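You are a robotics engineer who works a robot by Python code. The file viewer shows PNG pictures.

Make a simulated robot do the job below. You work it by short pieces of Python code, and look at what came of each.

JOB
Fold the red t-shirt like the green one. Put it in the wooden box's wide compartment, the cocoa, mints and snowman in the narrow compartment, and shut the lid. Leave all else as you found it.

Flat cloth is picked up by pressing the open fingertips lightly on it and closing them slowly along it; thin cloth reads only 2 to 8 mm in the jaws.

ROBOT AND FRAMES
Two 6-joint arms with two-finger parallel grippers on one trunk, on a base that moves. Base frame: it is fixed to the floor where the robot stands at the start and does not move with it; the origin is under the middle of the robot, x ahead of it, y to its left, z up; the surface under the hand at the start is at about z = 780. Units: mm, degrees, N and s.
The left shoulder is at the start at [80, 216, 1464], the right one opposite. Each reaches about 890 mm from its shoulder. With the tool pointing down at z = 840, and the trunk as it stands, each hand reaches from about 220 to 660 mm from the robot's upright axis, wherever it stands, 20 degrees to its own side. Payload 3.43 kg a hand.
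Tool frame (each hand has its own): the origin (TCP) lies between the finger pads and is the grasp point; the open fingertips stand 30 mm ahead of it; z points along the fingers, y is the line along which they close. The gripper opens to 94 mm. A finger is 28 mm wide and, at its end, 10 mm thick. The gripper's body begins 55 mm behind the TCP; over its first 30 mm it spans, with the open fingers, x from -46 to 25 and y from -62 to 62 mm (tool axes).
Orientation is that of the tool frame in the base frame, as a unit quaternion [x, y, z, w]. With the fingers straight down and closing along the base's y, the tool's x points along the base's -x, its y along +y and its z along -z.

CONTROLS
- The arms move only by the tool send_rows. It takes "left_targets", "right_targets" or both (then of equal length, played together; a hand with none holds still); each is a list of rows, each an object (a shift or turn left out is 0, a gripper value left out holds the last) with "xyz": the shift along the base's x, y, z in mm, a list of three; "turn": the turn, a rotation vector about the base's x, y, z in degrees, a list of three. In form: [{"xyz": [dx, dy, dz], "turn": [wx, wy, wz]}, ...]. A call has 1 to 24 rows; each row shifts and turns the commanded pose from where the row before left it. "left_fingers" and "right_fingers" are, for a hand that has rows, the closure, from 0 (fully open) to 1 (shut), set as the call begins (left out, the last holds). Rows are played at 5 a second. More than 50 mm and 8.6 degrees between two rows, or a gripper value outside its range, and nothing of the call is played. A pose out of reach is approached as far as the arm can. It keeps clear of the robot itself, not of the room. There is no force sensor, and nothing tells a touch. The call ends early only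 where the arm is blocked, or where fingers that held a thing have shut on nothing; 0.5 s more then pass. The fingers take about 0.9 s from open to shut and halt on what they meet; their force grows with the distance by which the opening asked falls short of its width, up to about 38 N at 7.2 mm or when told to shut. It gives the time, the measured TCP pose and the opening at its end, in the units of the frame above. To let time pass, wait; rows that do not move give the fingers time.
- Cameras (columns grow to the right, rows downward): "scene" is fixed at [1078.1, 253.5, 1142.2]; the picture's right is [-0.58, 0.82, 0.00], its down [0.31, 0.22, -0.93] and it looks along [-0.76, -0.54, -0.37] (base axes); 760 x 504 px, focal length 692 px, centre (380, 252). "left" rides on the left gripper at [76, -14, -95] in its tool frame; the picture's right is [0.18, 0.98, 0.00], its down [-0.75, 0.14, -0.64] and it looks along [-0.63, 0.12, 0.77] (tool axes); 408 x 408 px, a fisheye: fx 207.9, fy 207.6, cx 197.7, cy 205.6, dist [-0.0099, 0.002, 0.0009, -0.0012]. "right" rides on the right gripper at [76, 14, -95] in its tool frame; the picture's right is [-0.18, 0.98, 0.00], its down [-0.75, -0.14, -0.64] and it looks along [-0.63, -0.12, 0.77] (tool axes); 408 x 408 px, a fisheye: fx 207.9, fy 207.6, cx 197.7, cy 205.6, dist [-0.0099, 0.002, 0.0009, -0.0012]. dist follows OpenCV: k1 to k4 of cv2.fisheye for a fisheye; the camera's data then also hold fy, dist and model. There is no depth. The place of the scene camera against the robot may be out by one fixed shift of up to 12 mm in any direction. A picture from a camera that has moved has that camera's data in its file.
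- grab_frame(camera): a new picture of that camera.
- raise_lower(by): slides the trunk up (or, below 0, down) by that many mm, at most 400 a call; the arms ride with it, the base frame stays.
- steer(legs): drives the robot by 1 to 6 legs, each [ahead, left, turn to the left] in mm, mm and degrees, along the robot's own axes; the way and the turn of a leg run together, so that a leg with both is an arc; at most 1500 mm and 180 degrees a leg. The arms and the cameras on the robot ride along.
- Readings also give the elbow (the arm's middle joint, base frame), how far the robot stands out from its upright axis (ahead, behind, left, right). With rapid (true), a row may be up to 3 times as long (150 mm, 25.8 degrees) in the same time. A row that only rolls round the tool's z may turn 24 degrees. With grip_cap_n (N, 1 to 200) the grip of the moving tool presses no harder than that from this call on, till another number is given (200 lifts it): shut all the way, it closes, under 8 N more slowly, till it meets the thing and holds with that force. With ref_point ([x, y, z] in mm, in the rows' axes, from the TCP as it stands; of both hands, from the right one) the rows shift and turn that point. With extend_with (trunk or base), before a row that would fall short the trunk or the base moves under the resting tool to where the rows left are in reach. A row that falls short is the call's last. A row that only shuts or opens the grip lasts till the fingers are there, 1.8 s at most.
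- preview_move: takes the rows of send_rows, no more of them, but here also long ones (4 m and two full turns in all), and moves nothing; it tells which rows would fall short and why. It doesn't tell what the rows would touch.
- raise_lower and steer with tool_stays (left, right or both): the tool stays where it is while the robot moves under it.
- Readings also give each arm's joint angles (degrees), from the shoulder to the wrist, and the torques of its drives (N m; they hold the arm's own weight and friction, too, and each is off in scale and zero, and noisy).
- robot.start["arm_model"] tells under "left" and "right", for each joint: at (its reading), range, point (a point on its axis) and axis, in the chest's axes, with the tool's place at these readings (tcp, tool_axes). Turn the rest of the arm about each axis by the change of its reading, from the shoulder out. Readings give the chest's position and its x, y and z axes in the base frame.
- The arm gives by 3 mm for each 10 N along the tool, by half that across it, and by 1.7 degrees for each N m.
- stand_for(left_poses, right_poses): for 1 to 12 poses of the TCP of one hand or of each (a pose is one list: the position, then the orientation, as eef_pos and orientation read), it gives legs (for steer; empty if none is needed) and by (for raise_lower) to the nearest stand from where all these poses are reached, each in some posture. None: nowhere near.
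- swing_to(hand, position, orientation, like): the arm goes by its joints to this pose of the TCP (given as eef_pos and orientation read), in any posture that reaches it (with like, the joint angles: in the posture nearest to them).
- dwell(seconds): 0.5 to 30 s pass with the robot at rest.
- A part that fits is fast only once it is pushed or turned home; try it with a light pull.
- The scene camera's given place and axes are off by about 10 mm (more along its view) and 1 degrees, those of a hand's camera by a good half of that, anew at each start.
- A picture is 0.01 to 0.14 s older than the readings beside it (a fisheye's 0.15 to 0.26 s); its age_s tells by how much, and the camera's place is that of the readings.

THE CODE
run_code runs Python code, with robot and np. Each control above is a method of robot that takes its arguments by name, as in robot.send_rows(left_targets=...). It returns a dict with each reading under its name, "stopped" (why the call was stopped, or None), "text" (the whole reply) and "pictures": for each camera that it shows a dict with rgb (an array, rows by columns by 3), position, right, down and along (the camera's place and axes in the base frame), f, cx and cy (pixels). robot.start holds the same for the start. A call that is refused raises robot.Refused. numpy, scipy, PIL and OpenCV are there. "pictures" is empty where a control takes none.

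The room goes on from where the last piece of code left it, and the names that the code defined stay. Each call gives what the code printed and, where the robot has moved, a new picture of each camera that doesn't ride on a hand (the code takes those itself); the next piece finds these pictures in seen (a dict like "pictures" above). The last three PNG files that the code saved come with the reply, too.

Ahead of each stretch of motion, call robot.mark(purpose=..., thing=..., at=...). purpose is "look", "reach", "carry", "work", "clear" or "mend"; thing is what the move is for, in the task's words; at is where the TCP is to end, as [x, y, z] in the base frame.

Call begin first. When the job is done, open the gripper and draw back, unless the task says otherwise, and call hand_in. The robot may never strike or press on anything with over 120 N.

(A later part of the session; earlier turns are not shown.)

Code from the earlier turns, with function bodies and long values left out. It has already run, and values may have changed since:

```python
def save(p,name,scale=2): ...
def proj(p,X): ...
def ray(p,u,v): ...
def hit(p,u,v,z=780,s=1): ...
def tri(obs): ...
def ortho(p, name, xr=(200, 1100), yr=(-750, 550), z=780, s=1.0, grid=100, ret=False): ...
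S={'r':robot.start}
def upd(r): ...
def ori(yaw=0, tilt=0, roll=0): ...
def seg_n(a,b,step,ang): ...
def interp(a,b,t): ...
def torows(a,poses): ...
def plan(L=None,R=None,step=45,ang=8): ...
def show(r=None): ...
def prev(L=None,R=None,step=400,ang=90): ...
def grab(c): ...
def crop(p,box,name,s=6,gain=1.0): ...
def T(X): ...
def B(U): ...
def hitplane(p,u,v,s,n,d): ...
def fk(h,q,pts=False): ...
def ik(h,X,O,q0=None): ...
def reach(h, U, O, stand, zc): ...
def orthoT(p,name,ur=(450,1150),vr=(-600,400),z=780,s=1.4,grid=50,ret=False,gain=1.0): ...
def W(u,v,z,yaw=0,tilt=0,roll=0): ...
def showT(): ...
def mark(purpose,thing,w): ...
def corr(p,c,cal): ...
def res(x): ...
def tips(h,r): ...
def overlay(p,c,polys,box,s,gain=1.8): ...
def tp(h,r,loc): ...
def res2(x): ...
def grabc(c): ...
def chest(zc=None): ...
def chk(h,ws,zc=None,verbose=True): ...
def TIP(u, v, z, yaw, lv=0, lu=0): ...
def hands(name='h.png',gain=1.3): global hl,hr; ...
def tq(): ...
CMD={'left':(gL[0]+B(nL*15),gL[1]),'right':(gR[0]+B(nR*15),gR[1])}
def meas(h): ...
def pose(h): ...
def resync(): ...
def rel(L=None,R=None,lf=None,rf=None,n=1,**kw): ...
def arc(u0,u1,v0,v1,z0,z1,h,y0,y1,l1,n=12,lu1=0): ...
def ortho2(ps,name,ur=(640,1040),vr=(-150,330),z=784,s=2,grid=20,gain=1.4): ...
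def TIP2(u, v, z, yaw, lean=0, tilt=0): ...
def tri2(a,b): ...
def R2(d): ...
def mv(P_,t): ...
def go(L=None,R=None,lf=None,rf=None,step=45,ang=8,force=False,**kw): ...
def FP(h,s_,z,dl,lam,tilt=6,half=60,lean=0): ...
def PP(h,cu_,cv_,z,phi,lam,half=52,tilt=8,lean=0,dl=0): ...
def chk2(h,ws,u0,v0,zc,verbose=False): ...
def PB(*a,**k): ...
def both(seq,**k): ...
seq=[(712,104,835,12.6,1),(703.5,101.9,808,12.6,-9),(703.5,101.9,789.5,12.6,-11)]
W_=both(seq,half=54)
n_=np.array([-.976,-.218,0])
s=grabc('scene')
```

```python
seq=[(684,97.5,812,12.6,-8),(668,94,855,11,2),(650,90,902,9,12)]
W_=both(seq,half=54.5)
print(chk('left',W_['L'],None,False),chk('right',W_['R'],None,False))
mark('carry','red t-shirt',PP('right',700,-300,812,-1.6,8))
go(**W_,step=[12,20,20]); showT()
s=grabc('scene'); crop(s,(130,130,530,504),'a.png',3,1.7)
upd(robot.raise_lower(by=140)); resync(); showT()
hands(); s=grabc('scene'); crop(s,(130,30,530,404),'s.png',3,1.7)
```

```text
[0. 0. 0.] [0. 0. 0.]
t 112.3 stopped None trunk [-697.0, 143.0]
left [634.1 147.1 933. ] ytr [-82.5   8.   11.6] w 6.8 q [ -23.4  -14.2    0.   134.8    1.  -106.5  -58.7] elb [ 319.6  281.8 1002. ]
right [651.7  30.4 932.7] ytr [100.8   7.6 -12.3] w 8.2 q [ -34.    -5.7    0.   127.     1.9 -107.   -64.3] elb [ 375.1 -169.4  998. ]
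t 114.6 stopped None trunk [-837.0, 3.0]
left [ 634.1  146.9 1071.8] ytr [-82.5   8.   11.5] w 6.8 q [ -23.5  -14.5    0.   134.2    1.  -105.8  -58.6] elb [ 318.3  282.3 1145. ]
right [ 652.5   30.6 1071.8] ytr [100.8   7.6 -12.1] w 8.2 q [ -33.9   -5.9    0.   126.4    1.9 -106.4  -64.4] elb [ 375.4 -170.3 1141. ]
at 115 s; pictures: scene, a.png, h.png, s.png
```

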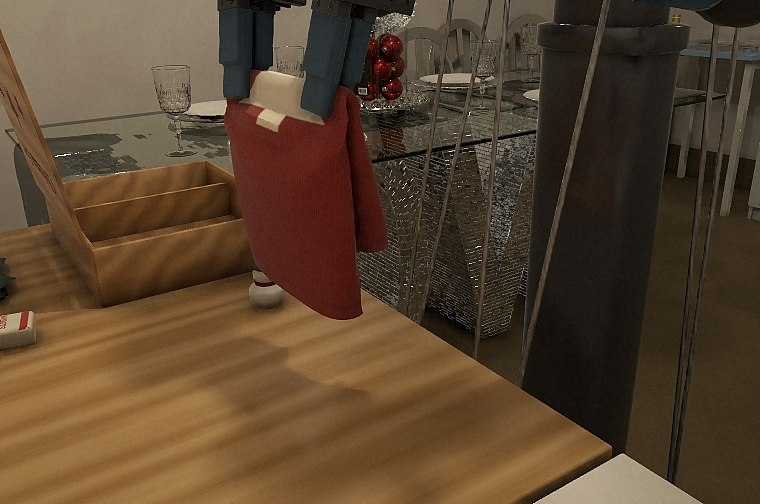

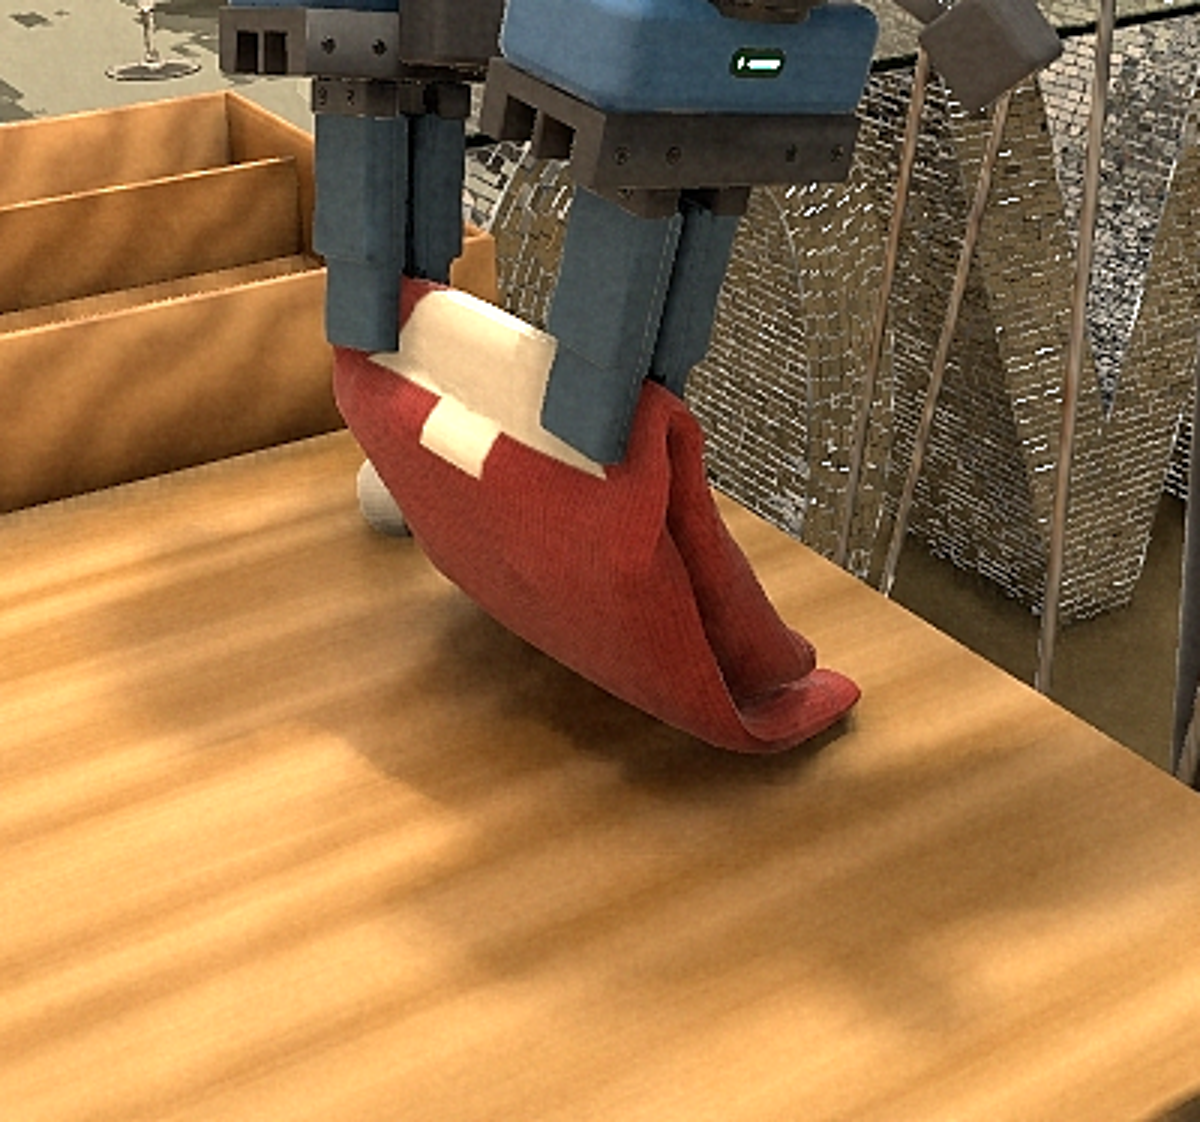

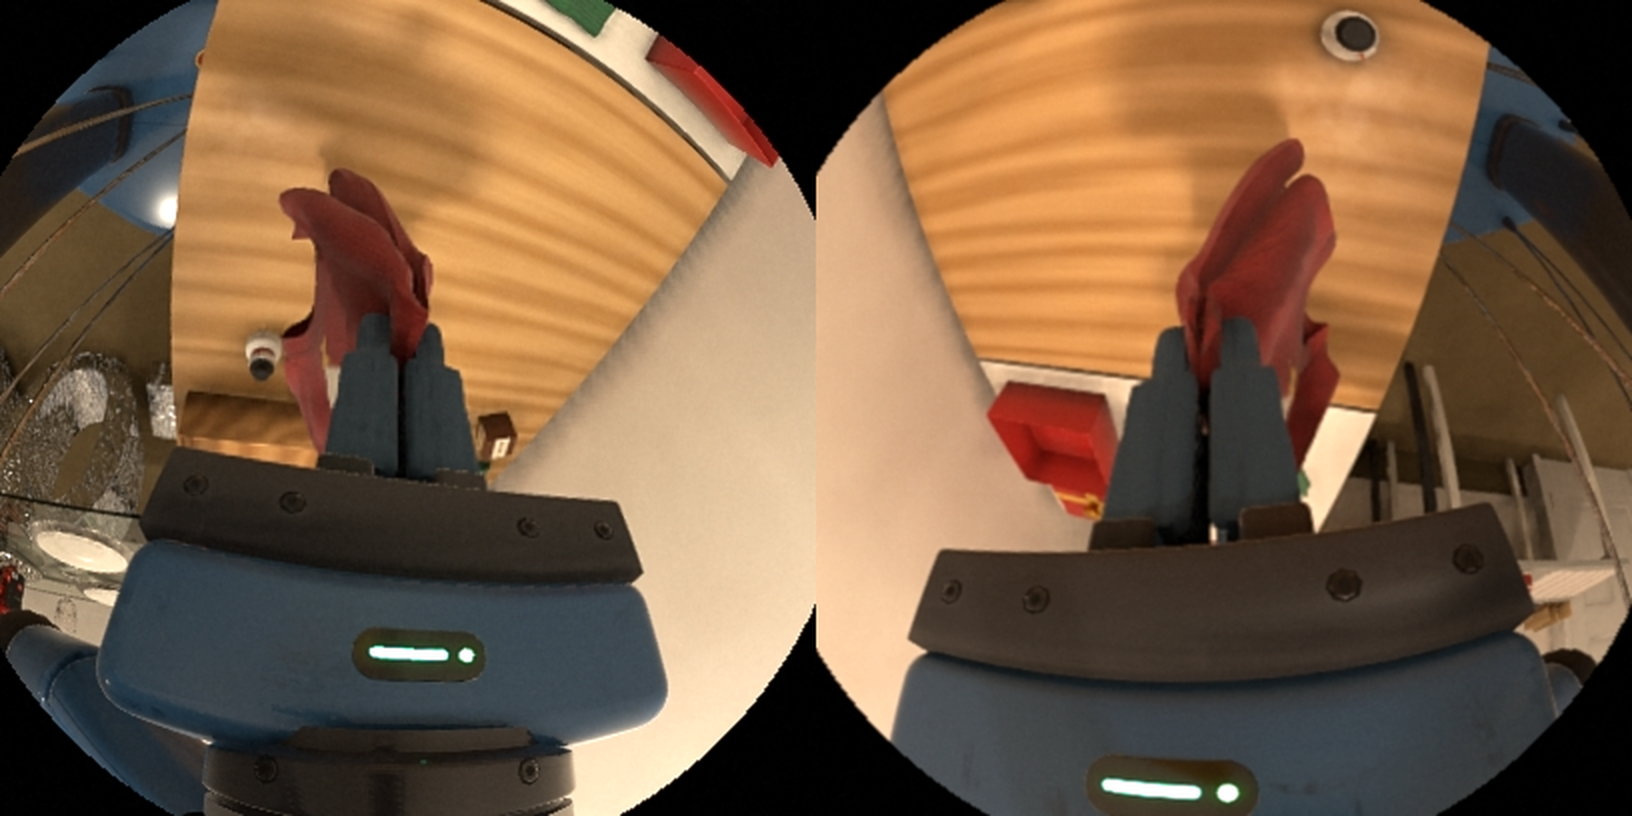

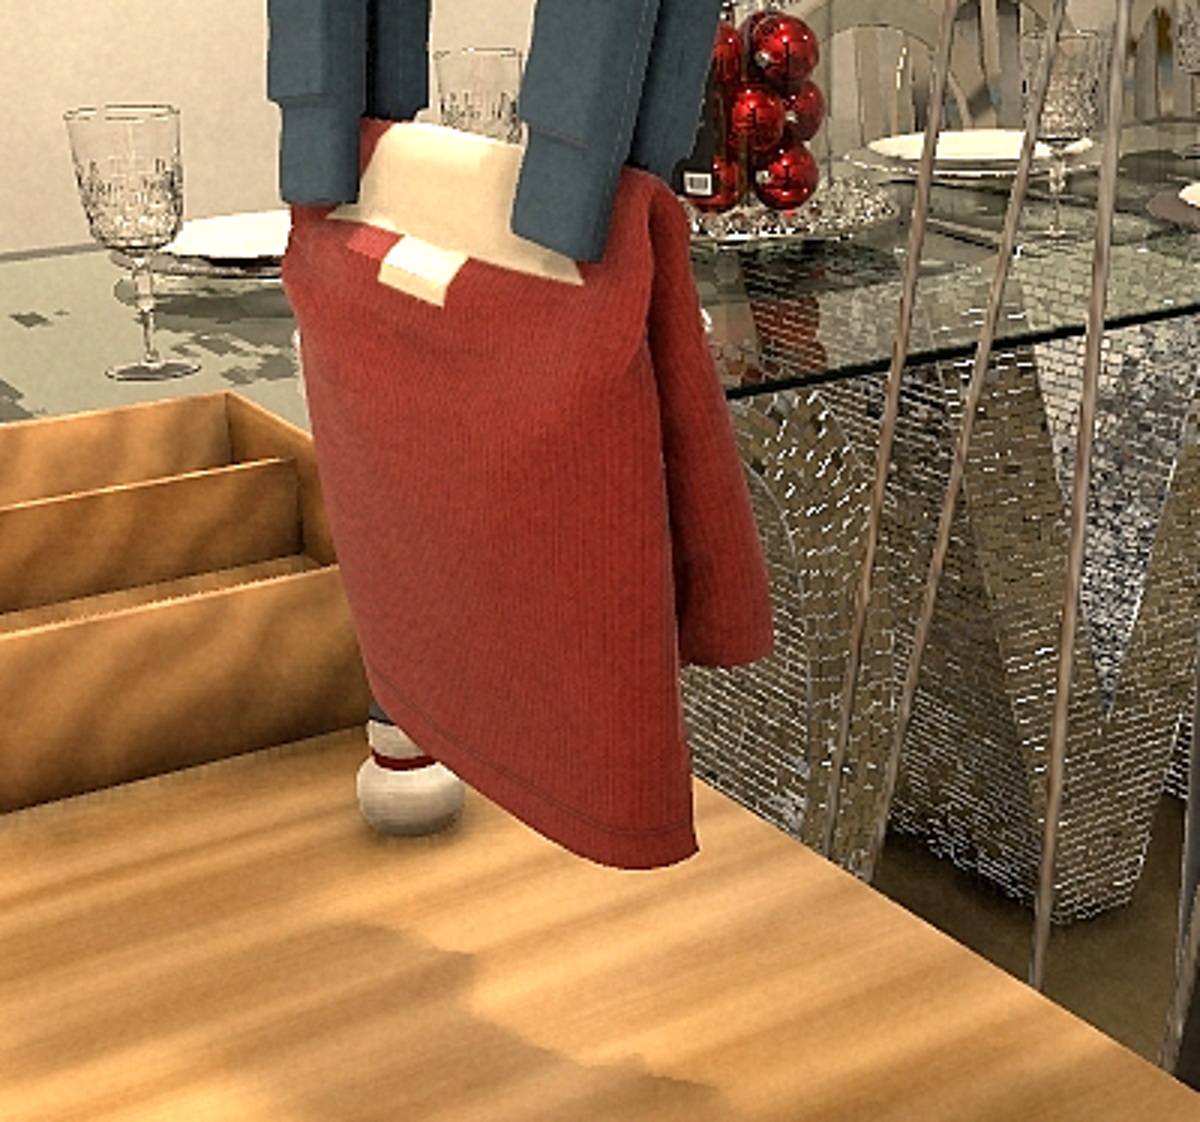

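```python
for nm,a,b in [('hem L',(697,852),(332,172)),('shoulder L',(772,640),(281,196))]:
    X,e=tri([(s,130+a[0]/3-.5,30+a[1]/3-.5,1),(hl,*b,2)]);print(nm,T(X),e)
X,e=tri([(s,130+378/3-.5,30+700/3-.5,1),(hr,1296-816,140,2)]);print('hem R',T(X),e)
X,e=tri([(hl,296,238,2),(hr,1337-816,372,2)]);print('collar L?',T(X),e)
X,e=tri([(hl,283,335,2),(hr,1328-816,324,2)]);print('collar ?',T(X),e)
print([T(meas(h)[0]+meas(h)[1].apply([0,0,30])) for h in('left','right')])
crop(hl,(120,70,240,240),'a.png',6,2);crop(hr,(160,55,280,245),'b.png',6,2)
```

```text
hem L [620.4 155.3 866.3] [0.9, 0.9]
shoulder L [589.3 150.5 924.6] [0.8, 0.8]
hem R [641.2  -3.7 867.2] [5.2, 5.2]
collar L? [598.9 130.6 939.4] [4.7, 4.7]
collar ? [608.6  76.4 959.7] [1.5, 1.5]
[array([ 640.6,  143.6, 1042.7]), array([ 657.9,   35.6, 1042.7])]
at 115 s; pictures: a.png, b.png
```

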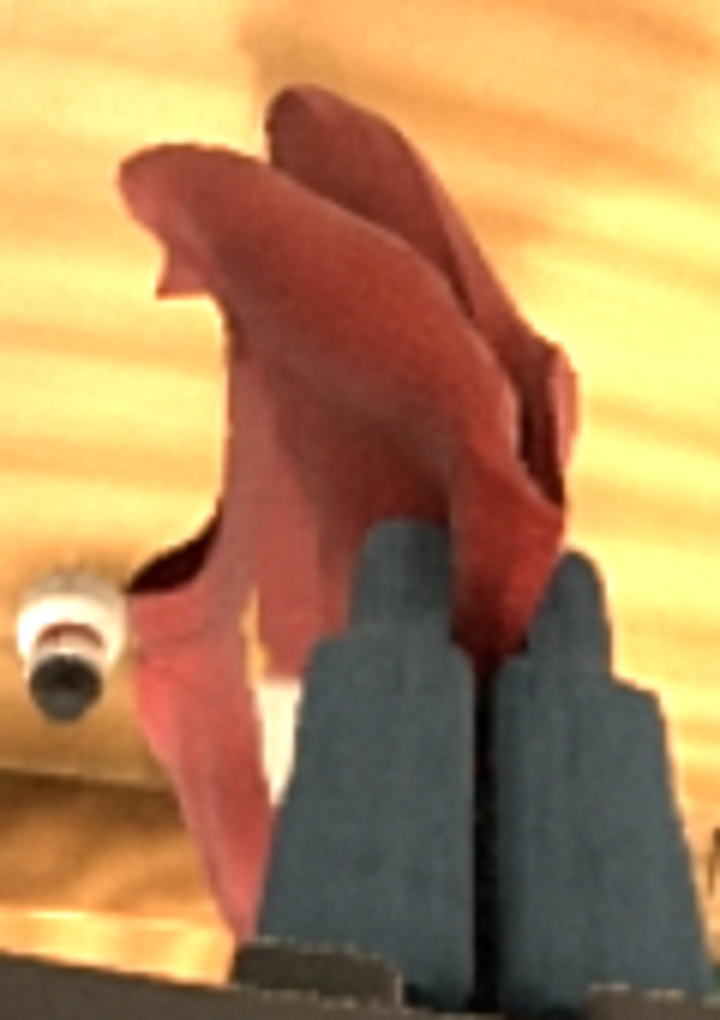

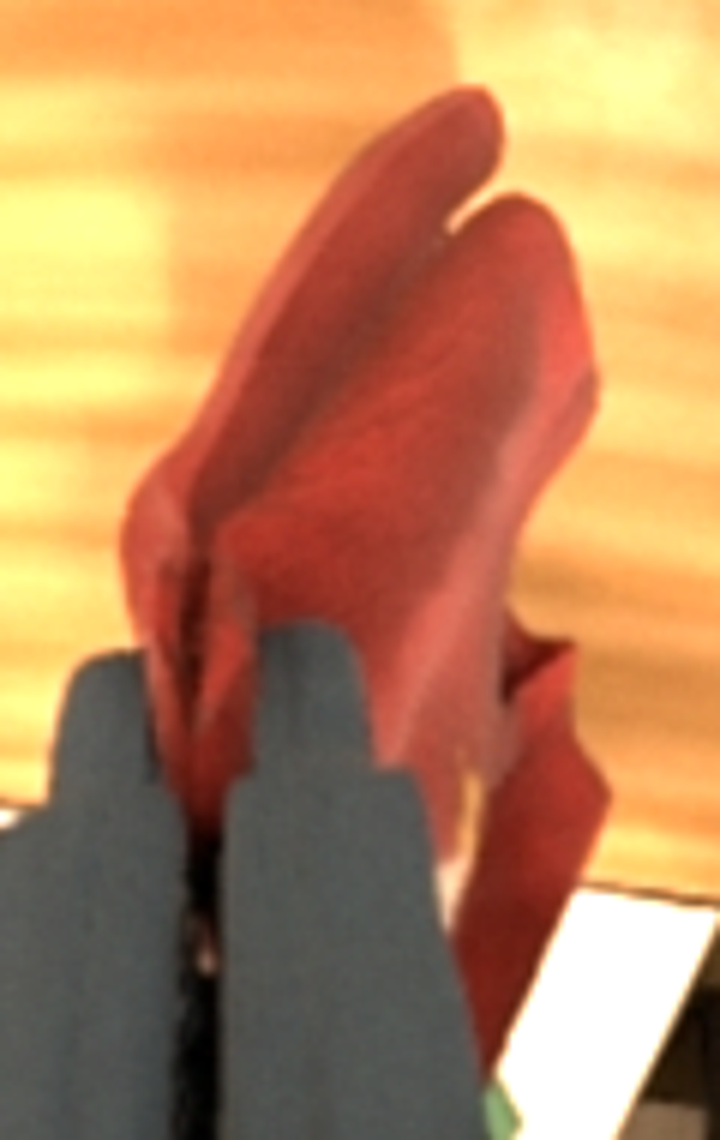

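```python
import inspect
showT()
ps=grabc('scene'); save(ps,'s.png') if True else None
hands('h.png')
```

```text
t 114.6 stopped None trunk [-837.0, 3.0]
left [ 634.1  146.9 1071.8] ytr [-82.5   8.   11.5] w 6.8 q [ -23.5  -14.5    0.   134.2    1.  -105.8  -58.6] elb [ 318.3  282.3 1145. ]
right [ 652.5   30.6 1071.8] ytr [100.8   7.6 -12.1] w 8.2 q [ -33.9   -5.9    0.   126.4    1.9 -106.4  -64.4] elb [ 375.4 -170.3 1141. ]
at 115 s; pictures: s.png, h.png
```

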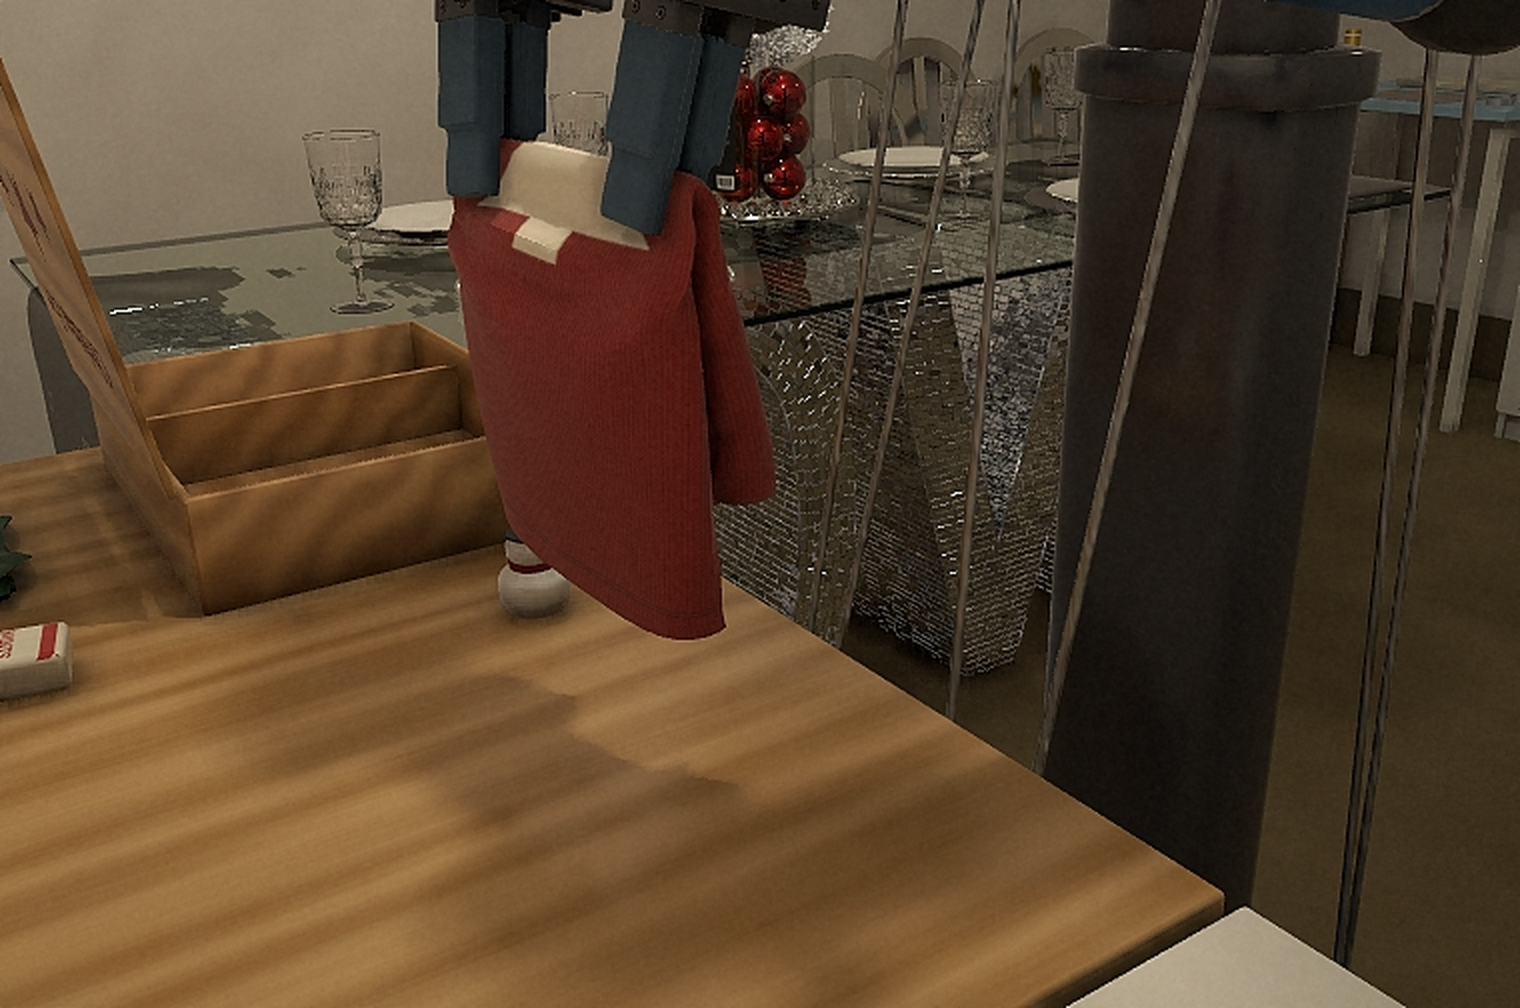

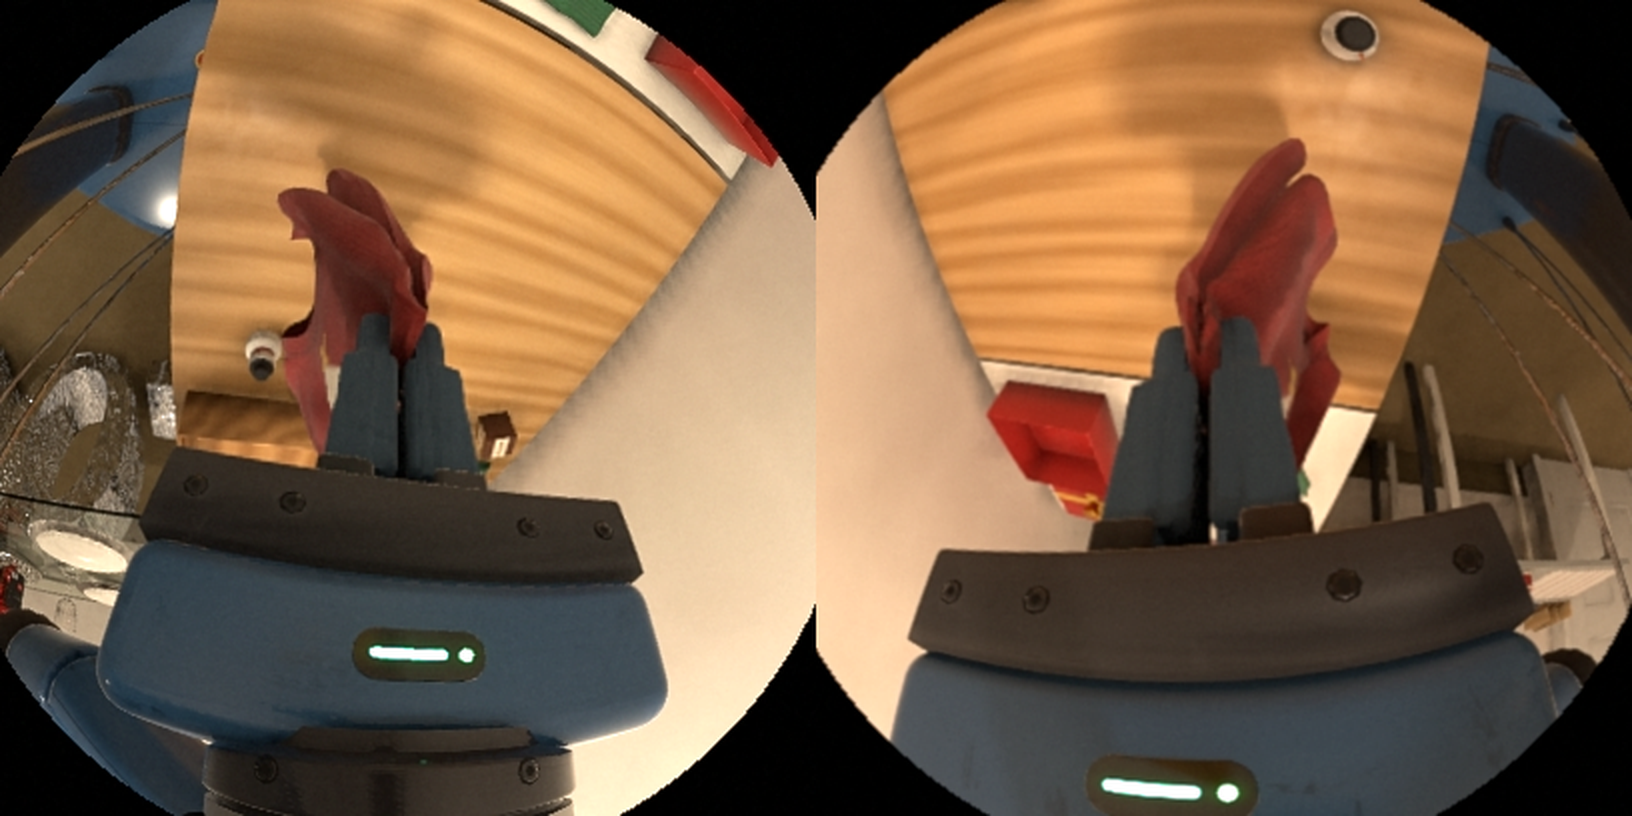

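```python
robot.mark(purpose='carry',thing='red t-shirt',at=[round(float(x),1) for x in PP('right',700,-300,812,-1.6,8,half=54.5)[0]])
r=robot.steer(legs=[[0,-148,0]]); upd(r); resync()
print(r['text'])
showT()
print({k:v for k,v in S['r'].items() if 'chest' in k})
hands('h.png')
```

```text
t: 117.0
left_eef_pos: [597.4, -218.4, 1072.1]
left_orientation: [0.771, 0.625, 0.009, 0.123]
left_grip_width: 6.8
left_joint angles: [-23.6, -14.5, 0.0, 134.4, 0.8, -105.7, -58.6]
left_joint torques: [1.2, 2.83, 0.56, 6.25, 0.07, 0.58, 0.0]
left_elbow: [347.0, 16.0, 1146.0]
right_eef_pos: [574.5, -333.7, 1072.5]
right_orientation: [-0.635, 0.762, -0.039, 0.117]
right_grip_width: 8.2
right_joint angles: [-34.0, -5.8, 0.0, 126.5, 1.9, -106.4, -64.4]
right_joint torques: [-0.48, 6.99, 0.67, 7.21, -0.27, 0.19, -0.17]
right_elbow: [244.0, -428.0, 1141.0]
trunk travel left (down, up): [-837.0, 3.0]
robot x, y, heading: [237.4, -200.0, -19.4]
stands out: [400.0, 400.0, 320.0, 360.0]
chest position: [241.6, -194.7, 1505.5]
chest axes: [[0.9428, -0.3333, -0.0001], [0.3333, 0.9428, -0.0028], [0.0011, 0.0026, 1.0]]
t 117.0 stopped None trunk [-837.0, 3.0]
left [ 636.1    4.6 1072.1] ytr [-82.3   8.   11.7] w 6.8 q [ -23.6  -14.5    0.   134.4    0.8 -105.7  -58.6] elb [ 319.4  136.5 1146. ]
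right [ 655.  -111.4 1072.5] ytr [100.9   7.4 -12.1] w 8.2 q [ -34.    -5.8    0.   126.5    1.9 -106.4  -64.4] elb [ 378.4 -315.4 1141. ]
{'chest position': [241.6, -194.7, 1505.5], 'chest axes': [[0.9428, -0.3333, -0.0001], [0.3333, 0.9428, -0.0028], [0.0011, 0.0026, 1.0]]}
at 118 s; pictures: scene, h.png
```

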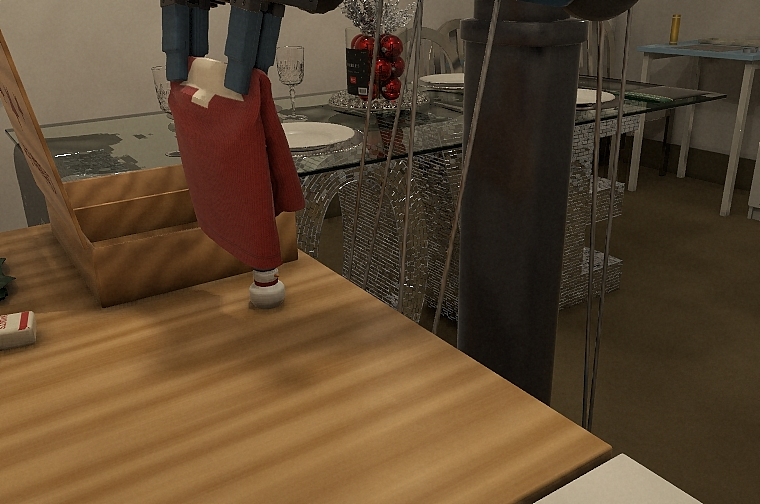

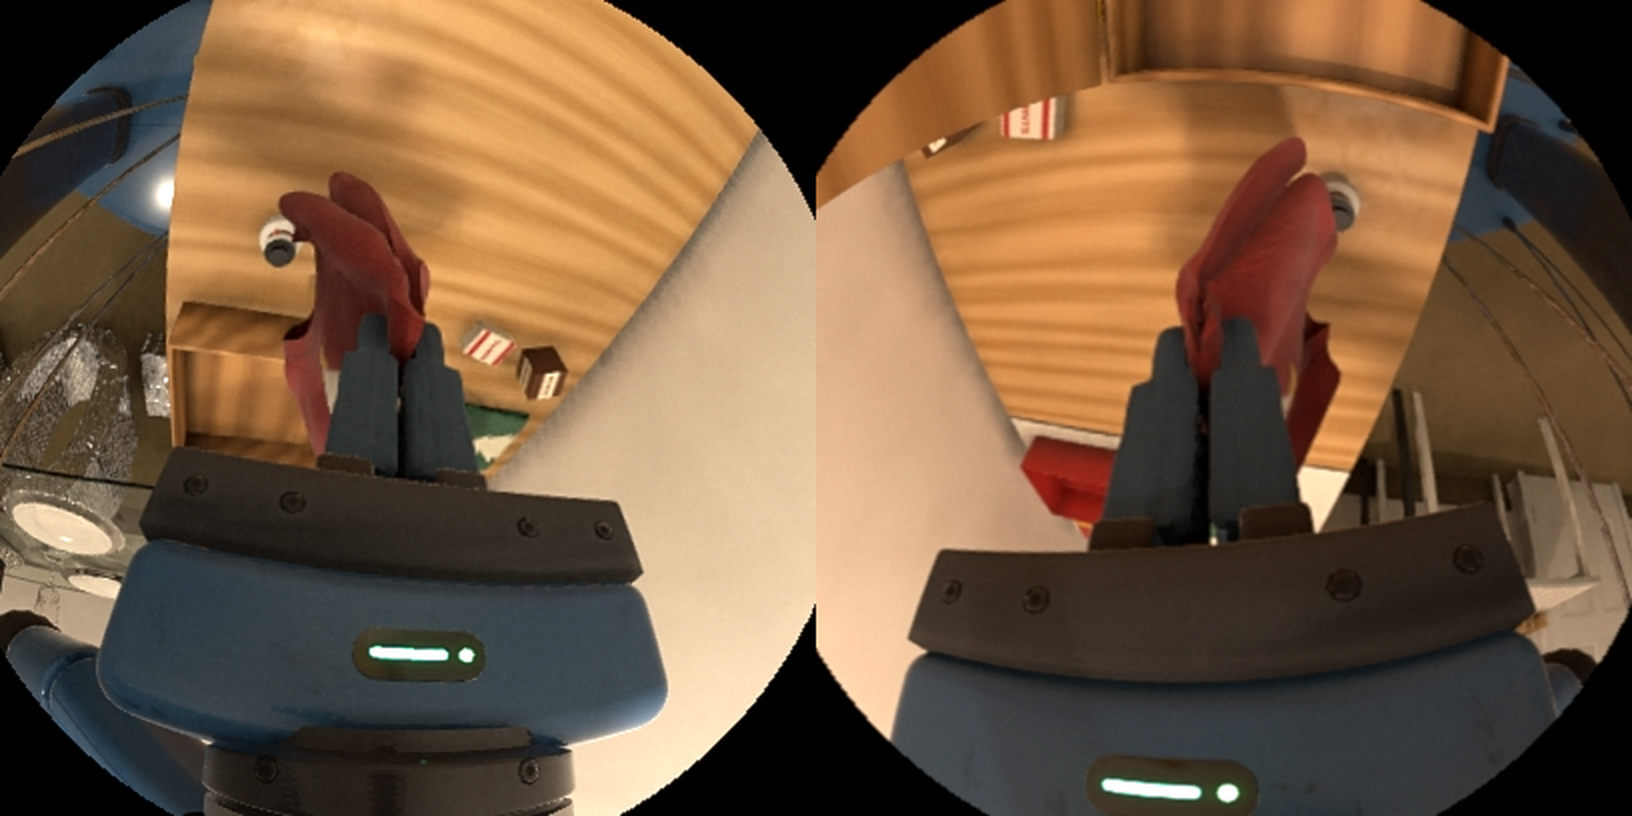

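```python
seq=[(635,-150,1052,5,13),(600,-285,1050,-1.6,15),(592,-300,1025,-1.6,14),(590,-300,985,-1.6,12)]
for h in ('left','right'):
    print(chk(h,[PP(h,*p,half=54.5) for p in seq+[(585,-300,961,-1.6,10),(612,-300,910,-1.6,8),(682,-300,812,-1.6,5),(710,-300,812,-1.6,5)]],None,True))
```

```text
left [ 623.2  -92.1 1080.9] q [ -43.3   -7.7    0.   129.8   -4.3 -107.4  -45.5] err 0.0 elb [ 361.7  126.2 1140.9] wr [ 575.3  -67.6 1278.8]
left [ 594.  -226.1 1078.7] q [ -62.4    4.5    0.   115.6   -9.1 -105.4  -34.9] err 0.0 elb [ 401.7   61.  1146.8] wr [ 542.3 -196.1 1274.8]
left [ 586.5 -241.1 1053.8] q [ -64.1    4.8    0.   110.6   -8.5 -101.6  -32.3] err 0.0 elb [ 401.    58.3 1147.2] wr [ 538.2 -211.2 1250.8]
left [ 585.5 -241.2 1014.1] q [-63.3   3.7   0.  104.9  -6.5 -95.7 -31.6] err 0.0 elb [ 398.4   65.2 1145.9] wr [ 544.1 -211.5 1212.7]
left [ 581.5 -241.2  990.3] q [-62.9   3.3   0.  101.3  -4.7 -92.7 -31.2] err 0.0 elb [ 397.7   67.4 1145.5] wr [ 547.1 -211.7 1190.2]
left [ 609.5 -241.2  939.4] q [-58.4   5.7   0.   89.4  -2.1 -84.1 -34.8] err 0.0 elb [ 409.6   57.2 1148.3] wr [ 582.1 -211.9 1140.5]
left [ 681.1 -241.3  841.6] q [-49.4  18.5   0.   54.1   2.  -63.5 -44.4] err 0.0 elb [ 470.1    6.3 1173.4] wr [ 664.2 -212.2 1043.8]
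left [ 709.1 -241.3  841.6] q [-46.8  22.9   0.   47.3   2.5 -61.1 -47.2] err 0.0 elb [ 492.5   -6.9 1185.9] wr [ 692.2 -212.2 1043.8]
[0. 0. 0. 0. 0. 0. 0. 0.]
right [ 633.5 -209.  1080.9] q [ -17.5  -16.6    0.   137.3    5.1 -106.2  -75.3] err 0.0 elb [ 313.6 -334.4 1148.4] wr [ 590.4 -241.4 1278.8]
right [ 590.7 -343.4 1078.7] q [  21.   -27.     0.   143.4   12.9 -104.3 -104.9] err 0.0 elb [ 254.5 -267.8 1166.4] wr [ 537.3 -370.5 1274.8]
right [ 583.2 -358.5 1053.8] q [  26.2  -28.     0.   139.5   13.3 -101.5 -110.8] err 0.0 elb [ 253.5 -254.1 1168.8] wr [ 533.2 -385.6 1250.8]
right [ 582.2 -358.5 1014.1] q [  25.5  -28.4    0.   132.7   12.2  -96.2 -111.5] err 0.0 elb [ 250.6 -254.9 1169.8] wr [ 539.1 -385.8 1212.6]
right [ 578.2 -358.5  990.3] q [  25.1  -28.3    0.   128.6   11.4  -94.1 -111.7] err 0.0 elb [ 250.8 -255.9 1169.5] wr [ 542.1 -386.  1190.2]
right [ 606.2 -358.5  939.4] q [  21.3  -22.9    0.   116.4   10.3  -88.5 -109. ] err 0.0 elb [ 277.6 -275.8 1158. ] wr [ 577.1 -386.2 1140.5]
right [ 677.8 -358.6  841.6] q [  15.7   -8.     0.    86.6    9.4  -75.8 -105.5] err 0.0 elb [ 364.9 -309.4 1142.2] wr [ 659.2 -386.6 1043.8]
right [ 705.8 -358.6  841.6] q [  14.4   -3.7    0.    82.4    9.3  -75.6 -104.2] err 0.0 elb [ 391.3 -316.  1142.2] wr [ 687.2 -386.6 1043.8]
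[0. 0. 0. 0. 0. 0. 0. 0.]
at 118 s; pictures: none, as the robot has not moved
```

```python
r=go(**both(seq,half=54.5),step=28)
showT()
hands('h.png')
ps=grabc('scene'); crop(ps,(0,60,380,320),'s.png',4,1.5)
```

```text
OFF left 80.332248871382 t: 120.0
left_eef_pos: [493.5, -395.3, 1079.7]
left_orientation: [0.817, 0.558, 0.016, 0.144]
left_grip_width: 6.8
left_joint angles: [-58.8, 1.1, 0.0, 119.9, -8.2, -106.2, -36.4]
left_joint torques: [2.71, 5.2, 0.32, 5.47, -1.15, -0.66, 0.0]
left_elbow: [396.0, -65.0, 1144.0]
left hand out of reach, approached as far as the arm can: row 9 (row 9: the arm would meet the robot's body; short by 11.0
OFF right 75.14830151270385 t: 120.0
left_eef_pos: [493.5, -395.3, 1079.7]
left_orientation: [0.817, 0.558, 0.016, 0.144]
left_grip_width: 6.8
left_joint angles: [-58.8, 1.1, 0.0, 119.9, -8.2, -106.2, -36.4]
left_joint torques: [2.71, 5.2, 0.32, 5.47, -1.15, -0.66, 0.0]
left_elbow: [396.0, -65.0, 1144.0]
left hand out of reach, approached as far as the arm can: row 9 (row 9: the arm would meet the robot's body; short by 11.0
t: 120.0
left_eef_pos: [493.5, -395.3, 1079.7]
left_orientation: [0.817, 0.558, 0.016, 0.144]
left_grip_width: 6.8
left_joint angles: [-58.8, 1.1, 0.0, 119.9, -8.2, -106.2, -36.4]
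left_joint torques: [2.71, 5.2, 0.32, 5.47, -1.15, -0.66, 0.0]
left_elbow: [396.0, -65.0, 1144.0]
left hand out of reach, approached as far as the arm can: row 9 (row 9: the arm would meet the robot's body; short by 11.0 mm and 1.0 degrees)
right_eef_pos: [445.7, -511.9, 1078.9]
right_orientation: [-0.57, 0.809, -0.065, 0.133]
right_grip_width: 8.2
right_joint angles: [13.4, -26.7, 0.0, 143.4, 11.6, -103.7, -99.2]
right_joint torques: [1.0, 1.42, 0.44, 7.99, -1.04, 0.33, -0.11]
right_elbow: [135.0, -358.0, 1165.0]
left joints allow a turn about the tool's z of: [130.0, -200.0]
right joints allow a turn about the tool's z of: [270.0, -70.0]
trunk travel left (down, up): [-837.0, 3.0]
robot x, y, heading: [237.2, -200.5, -19.4]
stands out: [340.0, 400.0, 320.0, 360.0]
chest position: [239.9, -198.8, 1505.5]
chest axes: [[0.9428, -0.3335, 0.0001], [0.3335, 0.9428, 0.0], [0.0, 0.0, 1.0]]
Traceback (most recent call last):
  File "code71", line 1, in <module>
    r=go(**both(seq,half=54.5),step=28)
  File "code50", line 12, in go
    print(r['text']); resync(); raise RuntimeError('fell short')
                                ^^^^^^^^^^^^^^^^^^^^^^^^^^^^^^^^
RuntimeError: fell short
at 120 s; pictures: scene
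```

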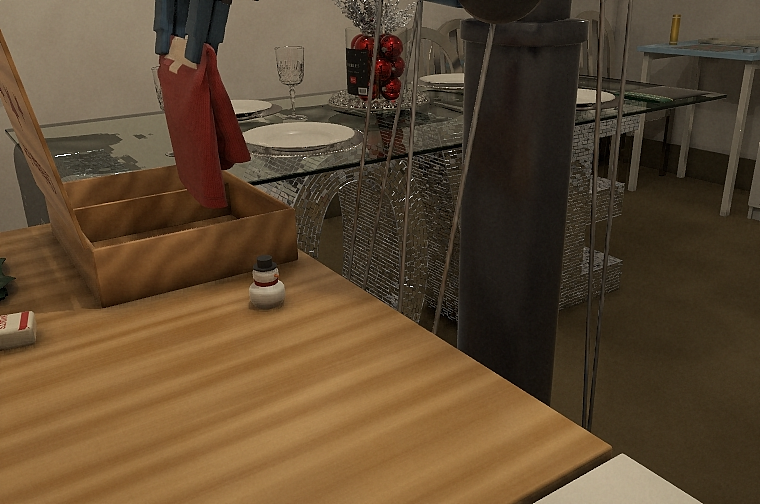

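```python
showT(); hands('h.png')
for h in CMD:
    X,O=meas(h); print(h,T(X+O.apply([0,0,30])))
```

```text
t 120.0 stopped None trunk [-837.0, 3.0]
left [ 600.7 -197.4 1079.7] ytr [-91.8   7.7  14.8] w 6.8 q [ -58.8    1.1    0.   119.9   -8.2 -106.2  -36.4] elb [ 393.7   77.8 1144. ]
right [ 596.7 -323.4 1078.9] ytr [ 91.9   8.1 -15. ] w 8.2 q [  13.4  -26.7    0.   143.4   11.6 -103.7  -99.2] elb [ 251.8 -288.1 1165. ]
left [ 608.2 -201.6 1051. ]
right [ 604.4 -319.1 1050.2]
at 121 s; pictures: h.png
```

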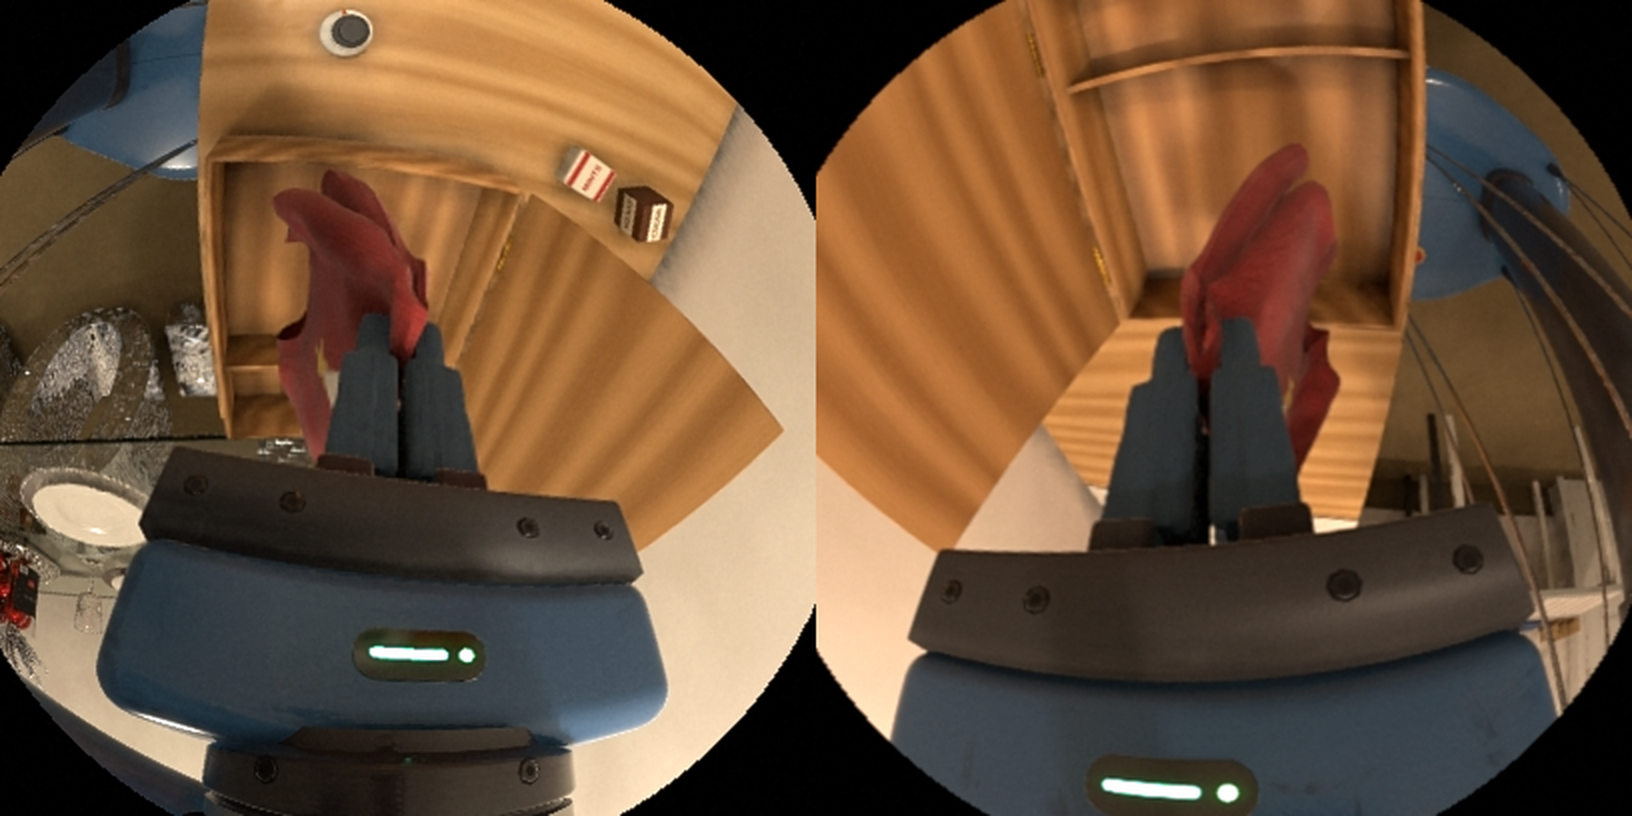

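```python
def pv(L,R):
    t=plan(L,R,400,90); r=robot.preview_move(**t); return r['text']
park=[TIP(620,-520,1000,90,-10,0)]
for vb in (-190,-250,-300):
    d=-104-vb
    for (u,z) in ((700,800),(630,800),(560,800),(700,900),(630,900)):
        w=TIP(u,-466+d,z,-90,-5,-8)
        t=pv([CMD['left'],TIP(680,-230,950,-90,-5,-8),w],park*3)
        print(vb,u,z,t[:260].replace('\n',' | '))
```

```text
-190 700 800 left hand would fall short: row 2, 3 (row 2: the arm would meet the robot's body; short by 129.0 mm and 9.0 degrees; no clear posture reaches the last pose from here; it does with the base -71.0 mm ahead and -71.0 to the left and the trunk moved by -150.0; wit
-190 630 800 left hand would fall short: row 2, 3 (row 2: the arm would meet the robot's body; short by 129.0 mm and 9.0 degrees; no clear posture reaches the last pose from here; it does with the base -71.0 mm ahead and -71.0 to the left and the trunk moved by -150.0; wit
-190 560 800 left hand would fall short: row 2, 3 (row 2: the arm would meet the robot's body; short by 129.0 mm and 9.0 degrees; no clear posture reaches the last pose from here; it does with the base 0.0 mm ahead and -200.0 to the left; with extend_with the robot looks f
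-190 700 900 left hand would fall short: row 2, 3 (row 2: the arm would meet the robot's body; short by 129.0 mm and 9.0 degrees; no clear posture reaches the last pose from here; it does with the base 0.0 mm ahead and -100.0 to the left; it does with the tool turned by [-
-190 630 900 left hand would fall short: row 2, 3 (row 2: the arm would meet the robot's body; short by 129.0 mm and 9.0 degrees; no clear posture reaches the last pose from here; it does with the base -71.0 mm ahead and -71.0 to the left; with extend_with the robot looks 
-250 700 800 left hand would fall short: row 2, 3 (row 2: the arm would meet the robot's body; short by 129.0 mm and 9.0 degrees; the last pose is in reach with the trunk moved by -100.0 mm; with extend_with the robot looks for a place from which the rows are in reach) | rig
-250 630 800 left hand would fall short: row 2, 3 (row 2: the arm would meet the robot's body; short by 129.0 mm and 9.0 degrees; no clear posture reaches the last pose from here; it does with the base 0.0 mm ahead and -100.0 to the left; with extend_with the robot looks f
-250 560 800 left hand would fall short: row 2, 3 (row 2: the arm would meet the robot's body; short by 129.0 mm and 9.0 degrees; no clear posture reaches the last pose from here; it does with the base -71.0 mm ahead and -71.0 to the left; with extend_with the robot looks 
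-250 700 900 left hand would fall short: row 2, 3 (row 2: the arm would meet the robot's body; short by 129.0 mm and 9.0 degrees; another posture of the arm reaches the last pose; with extend_with the robot looks for a place from which the rows are in reach) | right hand wou
-250 630 900 left hand would fall short: row 2, 3 (row 2: the arm would meet the robot's body; short by 129.0 mm and 9.0 degrees; no clear posture reaches the last pose from here; it does with the base -71.0 mm ahead and -71.0 to the left; it does with the tool turned by [
-300 700 800 left hand would fall short: row 2, 3 (row 2: the arm would meet the robot's body; short by 129.0 mm and 9.0 degrees; another posture of the arm reaches the last pose; with extend_with the robot looks for a place from which the rows are in reach) | right hand wou
-300 630 800 left hand would fall short: row 2, 3 (row 2: the arm would meet the robot's body; short by 129.0 mm and 9.0 degrees; another posture of the arm reaches the last pose; with extend_with the robot looks for a place from which the rows are in reach) | right hand wou
-300 560 800 left hand would fall short: row 2, 3 (row 2: the arm would meet the robot's body; short by 129.0 mm and 9.0 degrees; no clear posture reaches the last pose from here; it does with the base -71.0 mm ahead and -71.0 to the left; it does with the tool turned by [
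-300 700 900 left hand would fall short: row 2, 3 (row 2: the arm would meet the robot's body; short by 129.0 mm and 9.0 degrees; another posture of the arm reaches the last pose; with extend_with the robot looks for a place from which the rows are in reach) | right hand wou
-300 630 900 left hand would fall short: row 2, 3 (row 2: the arm would meet the robot's body; short by 129.0 mm and 9.0 degrees; another posture of the arm reaches the last pose; with extend_with the robot looks for a place from which the rows are in reach) | right hand wou
at 121 s; pictures: scene
```

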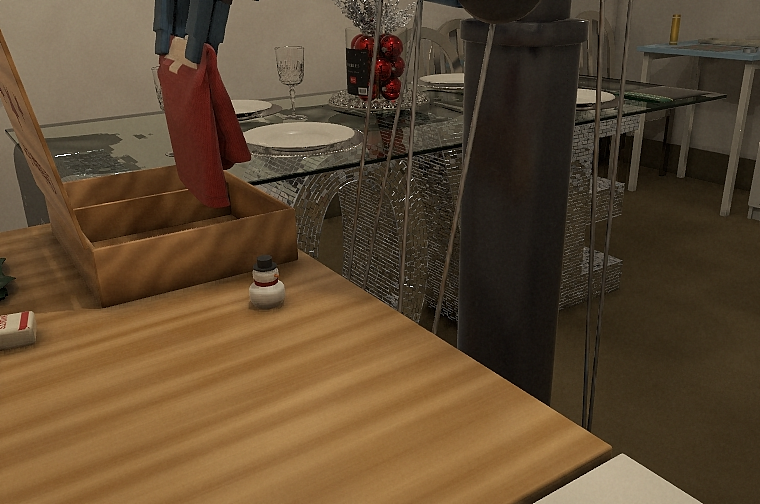

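```python
def pv(L,R,step=400,n=420):
    t=plan(L,R,step,90); r=robot.preview_move(**t); return r['text'][:n].replace('\n',' | ')
for s in ([(606,-260,985,-1.6,12)],[(606,-240,1050,-1.6,15)],[(660,-260,1050,-1.6,15)],[(606,-230,1050,-1.6,15),(590,-230,961,-1.6,10),(682,-230,812,-1.6,5)],[(606,-230,1050,-1.6,15),(682,-230,812,-1.6,5),(682,-300,812,-1.6,5)],[(606,-230,1050,-1.6,15),(682,-230,812,-1.6,5),(682,-400,812,-1.6,5)]):
    b=both(s,half=57); print(s,pv(b['L'],b['R'])); print()
print(robot.start['arm_model']['left'])
```

```text
[(606, -260, 985, -1.6, 12)] every row is in reach

[(606, -240, 1050, -1.6, 15)] every row is in reach

[(660, -260, 1050, -1.6, 15)] left hand would fall short: row 1 (row 1: the arm would meet the robot's body; short by 53.0 mm and 2.0 degrees; another posture of the arm reaches the last pose; with extend_with the robot looks for a place from which the rows are in reach)

[(606, -230, 1050, -1.6, 15), (590, -230, 961, -1.6, 10), (682, -230, 812, -1.6, 5)] every row is in reach

[(606, -230, 1050, -1.6, 15), (682, -230, 812, -1.6, 5), (682, -300, 812, -1.6, 5)] every row is in reach

[(606, -230, 1050, -1.6, 15), (682, -230, 812, -1.6, 5), (682, -400, 812, -1.6, 5)] left hand would fall short: row 3 (row 3: the arm is stretched; short by 12.0 mm and 0.0 degrees; the last pose is in reach with the trunk moved by -50.0 mm; with extend_with the robot looks for a place from which the rows are in reach)

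{'at': [-18.56, 5.98, 0.0, 97.51, 0.01, -103.52, 18.57], 'range': [[-107.0, 107.0], [-66.0, 124.0], [0.0, 0.0], [2.0, 147.0], [-164.0, 164.0], [-115.0, 115.0], [-172.0, 172.0]], 'point': [[79.7, 215.7, 102.1], [79.7, 215.7, 0.2], [90.5, 212.1, -107.9], [150.5, 192.0, -356.4], [252.3, 157.8, -368.7], [451.4, 90.9, -318.3], [451.3, 90.9, -388.3]], 'axis': [[-0.0002, 0.0001, 1.0], [-0.3183, -0.948, 0.0], [0.0, 0.0, 0.0], [-0.3183, -0.948, 0.0], [-0.9218, 0.3095, -0.2334], [-0.3183, -0.948, 0.0001], [0.0005, -0.0001, 1.0]], 'slides': [False, False, False, False, False, False, False], 'tcp': [451.3, 90.9, -523.3], 'tool_axes': [[-1.0, -0.0002, 0.0005], [-0.0002, 1.0, 0.0001], [-0.0005, 0.0001, -1.0]]}
at 121 s; pictures: scene
```

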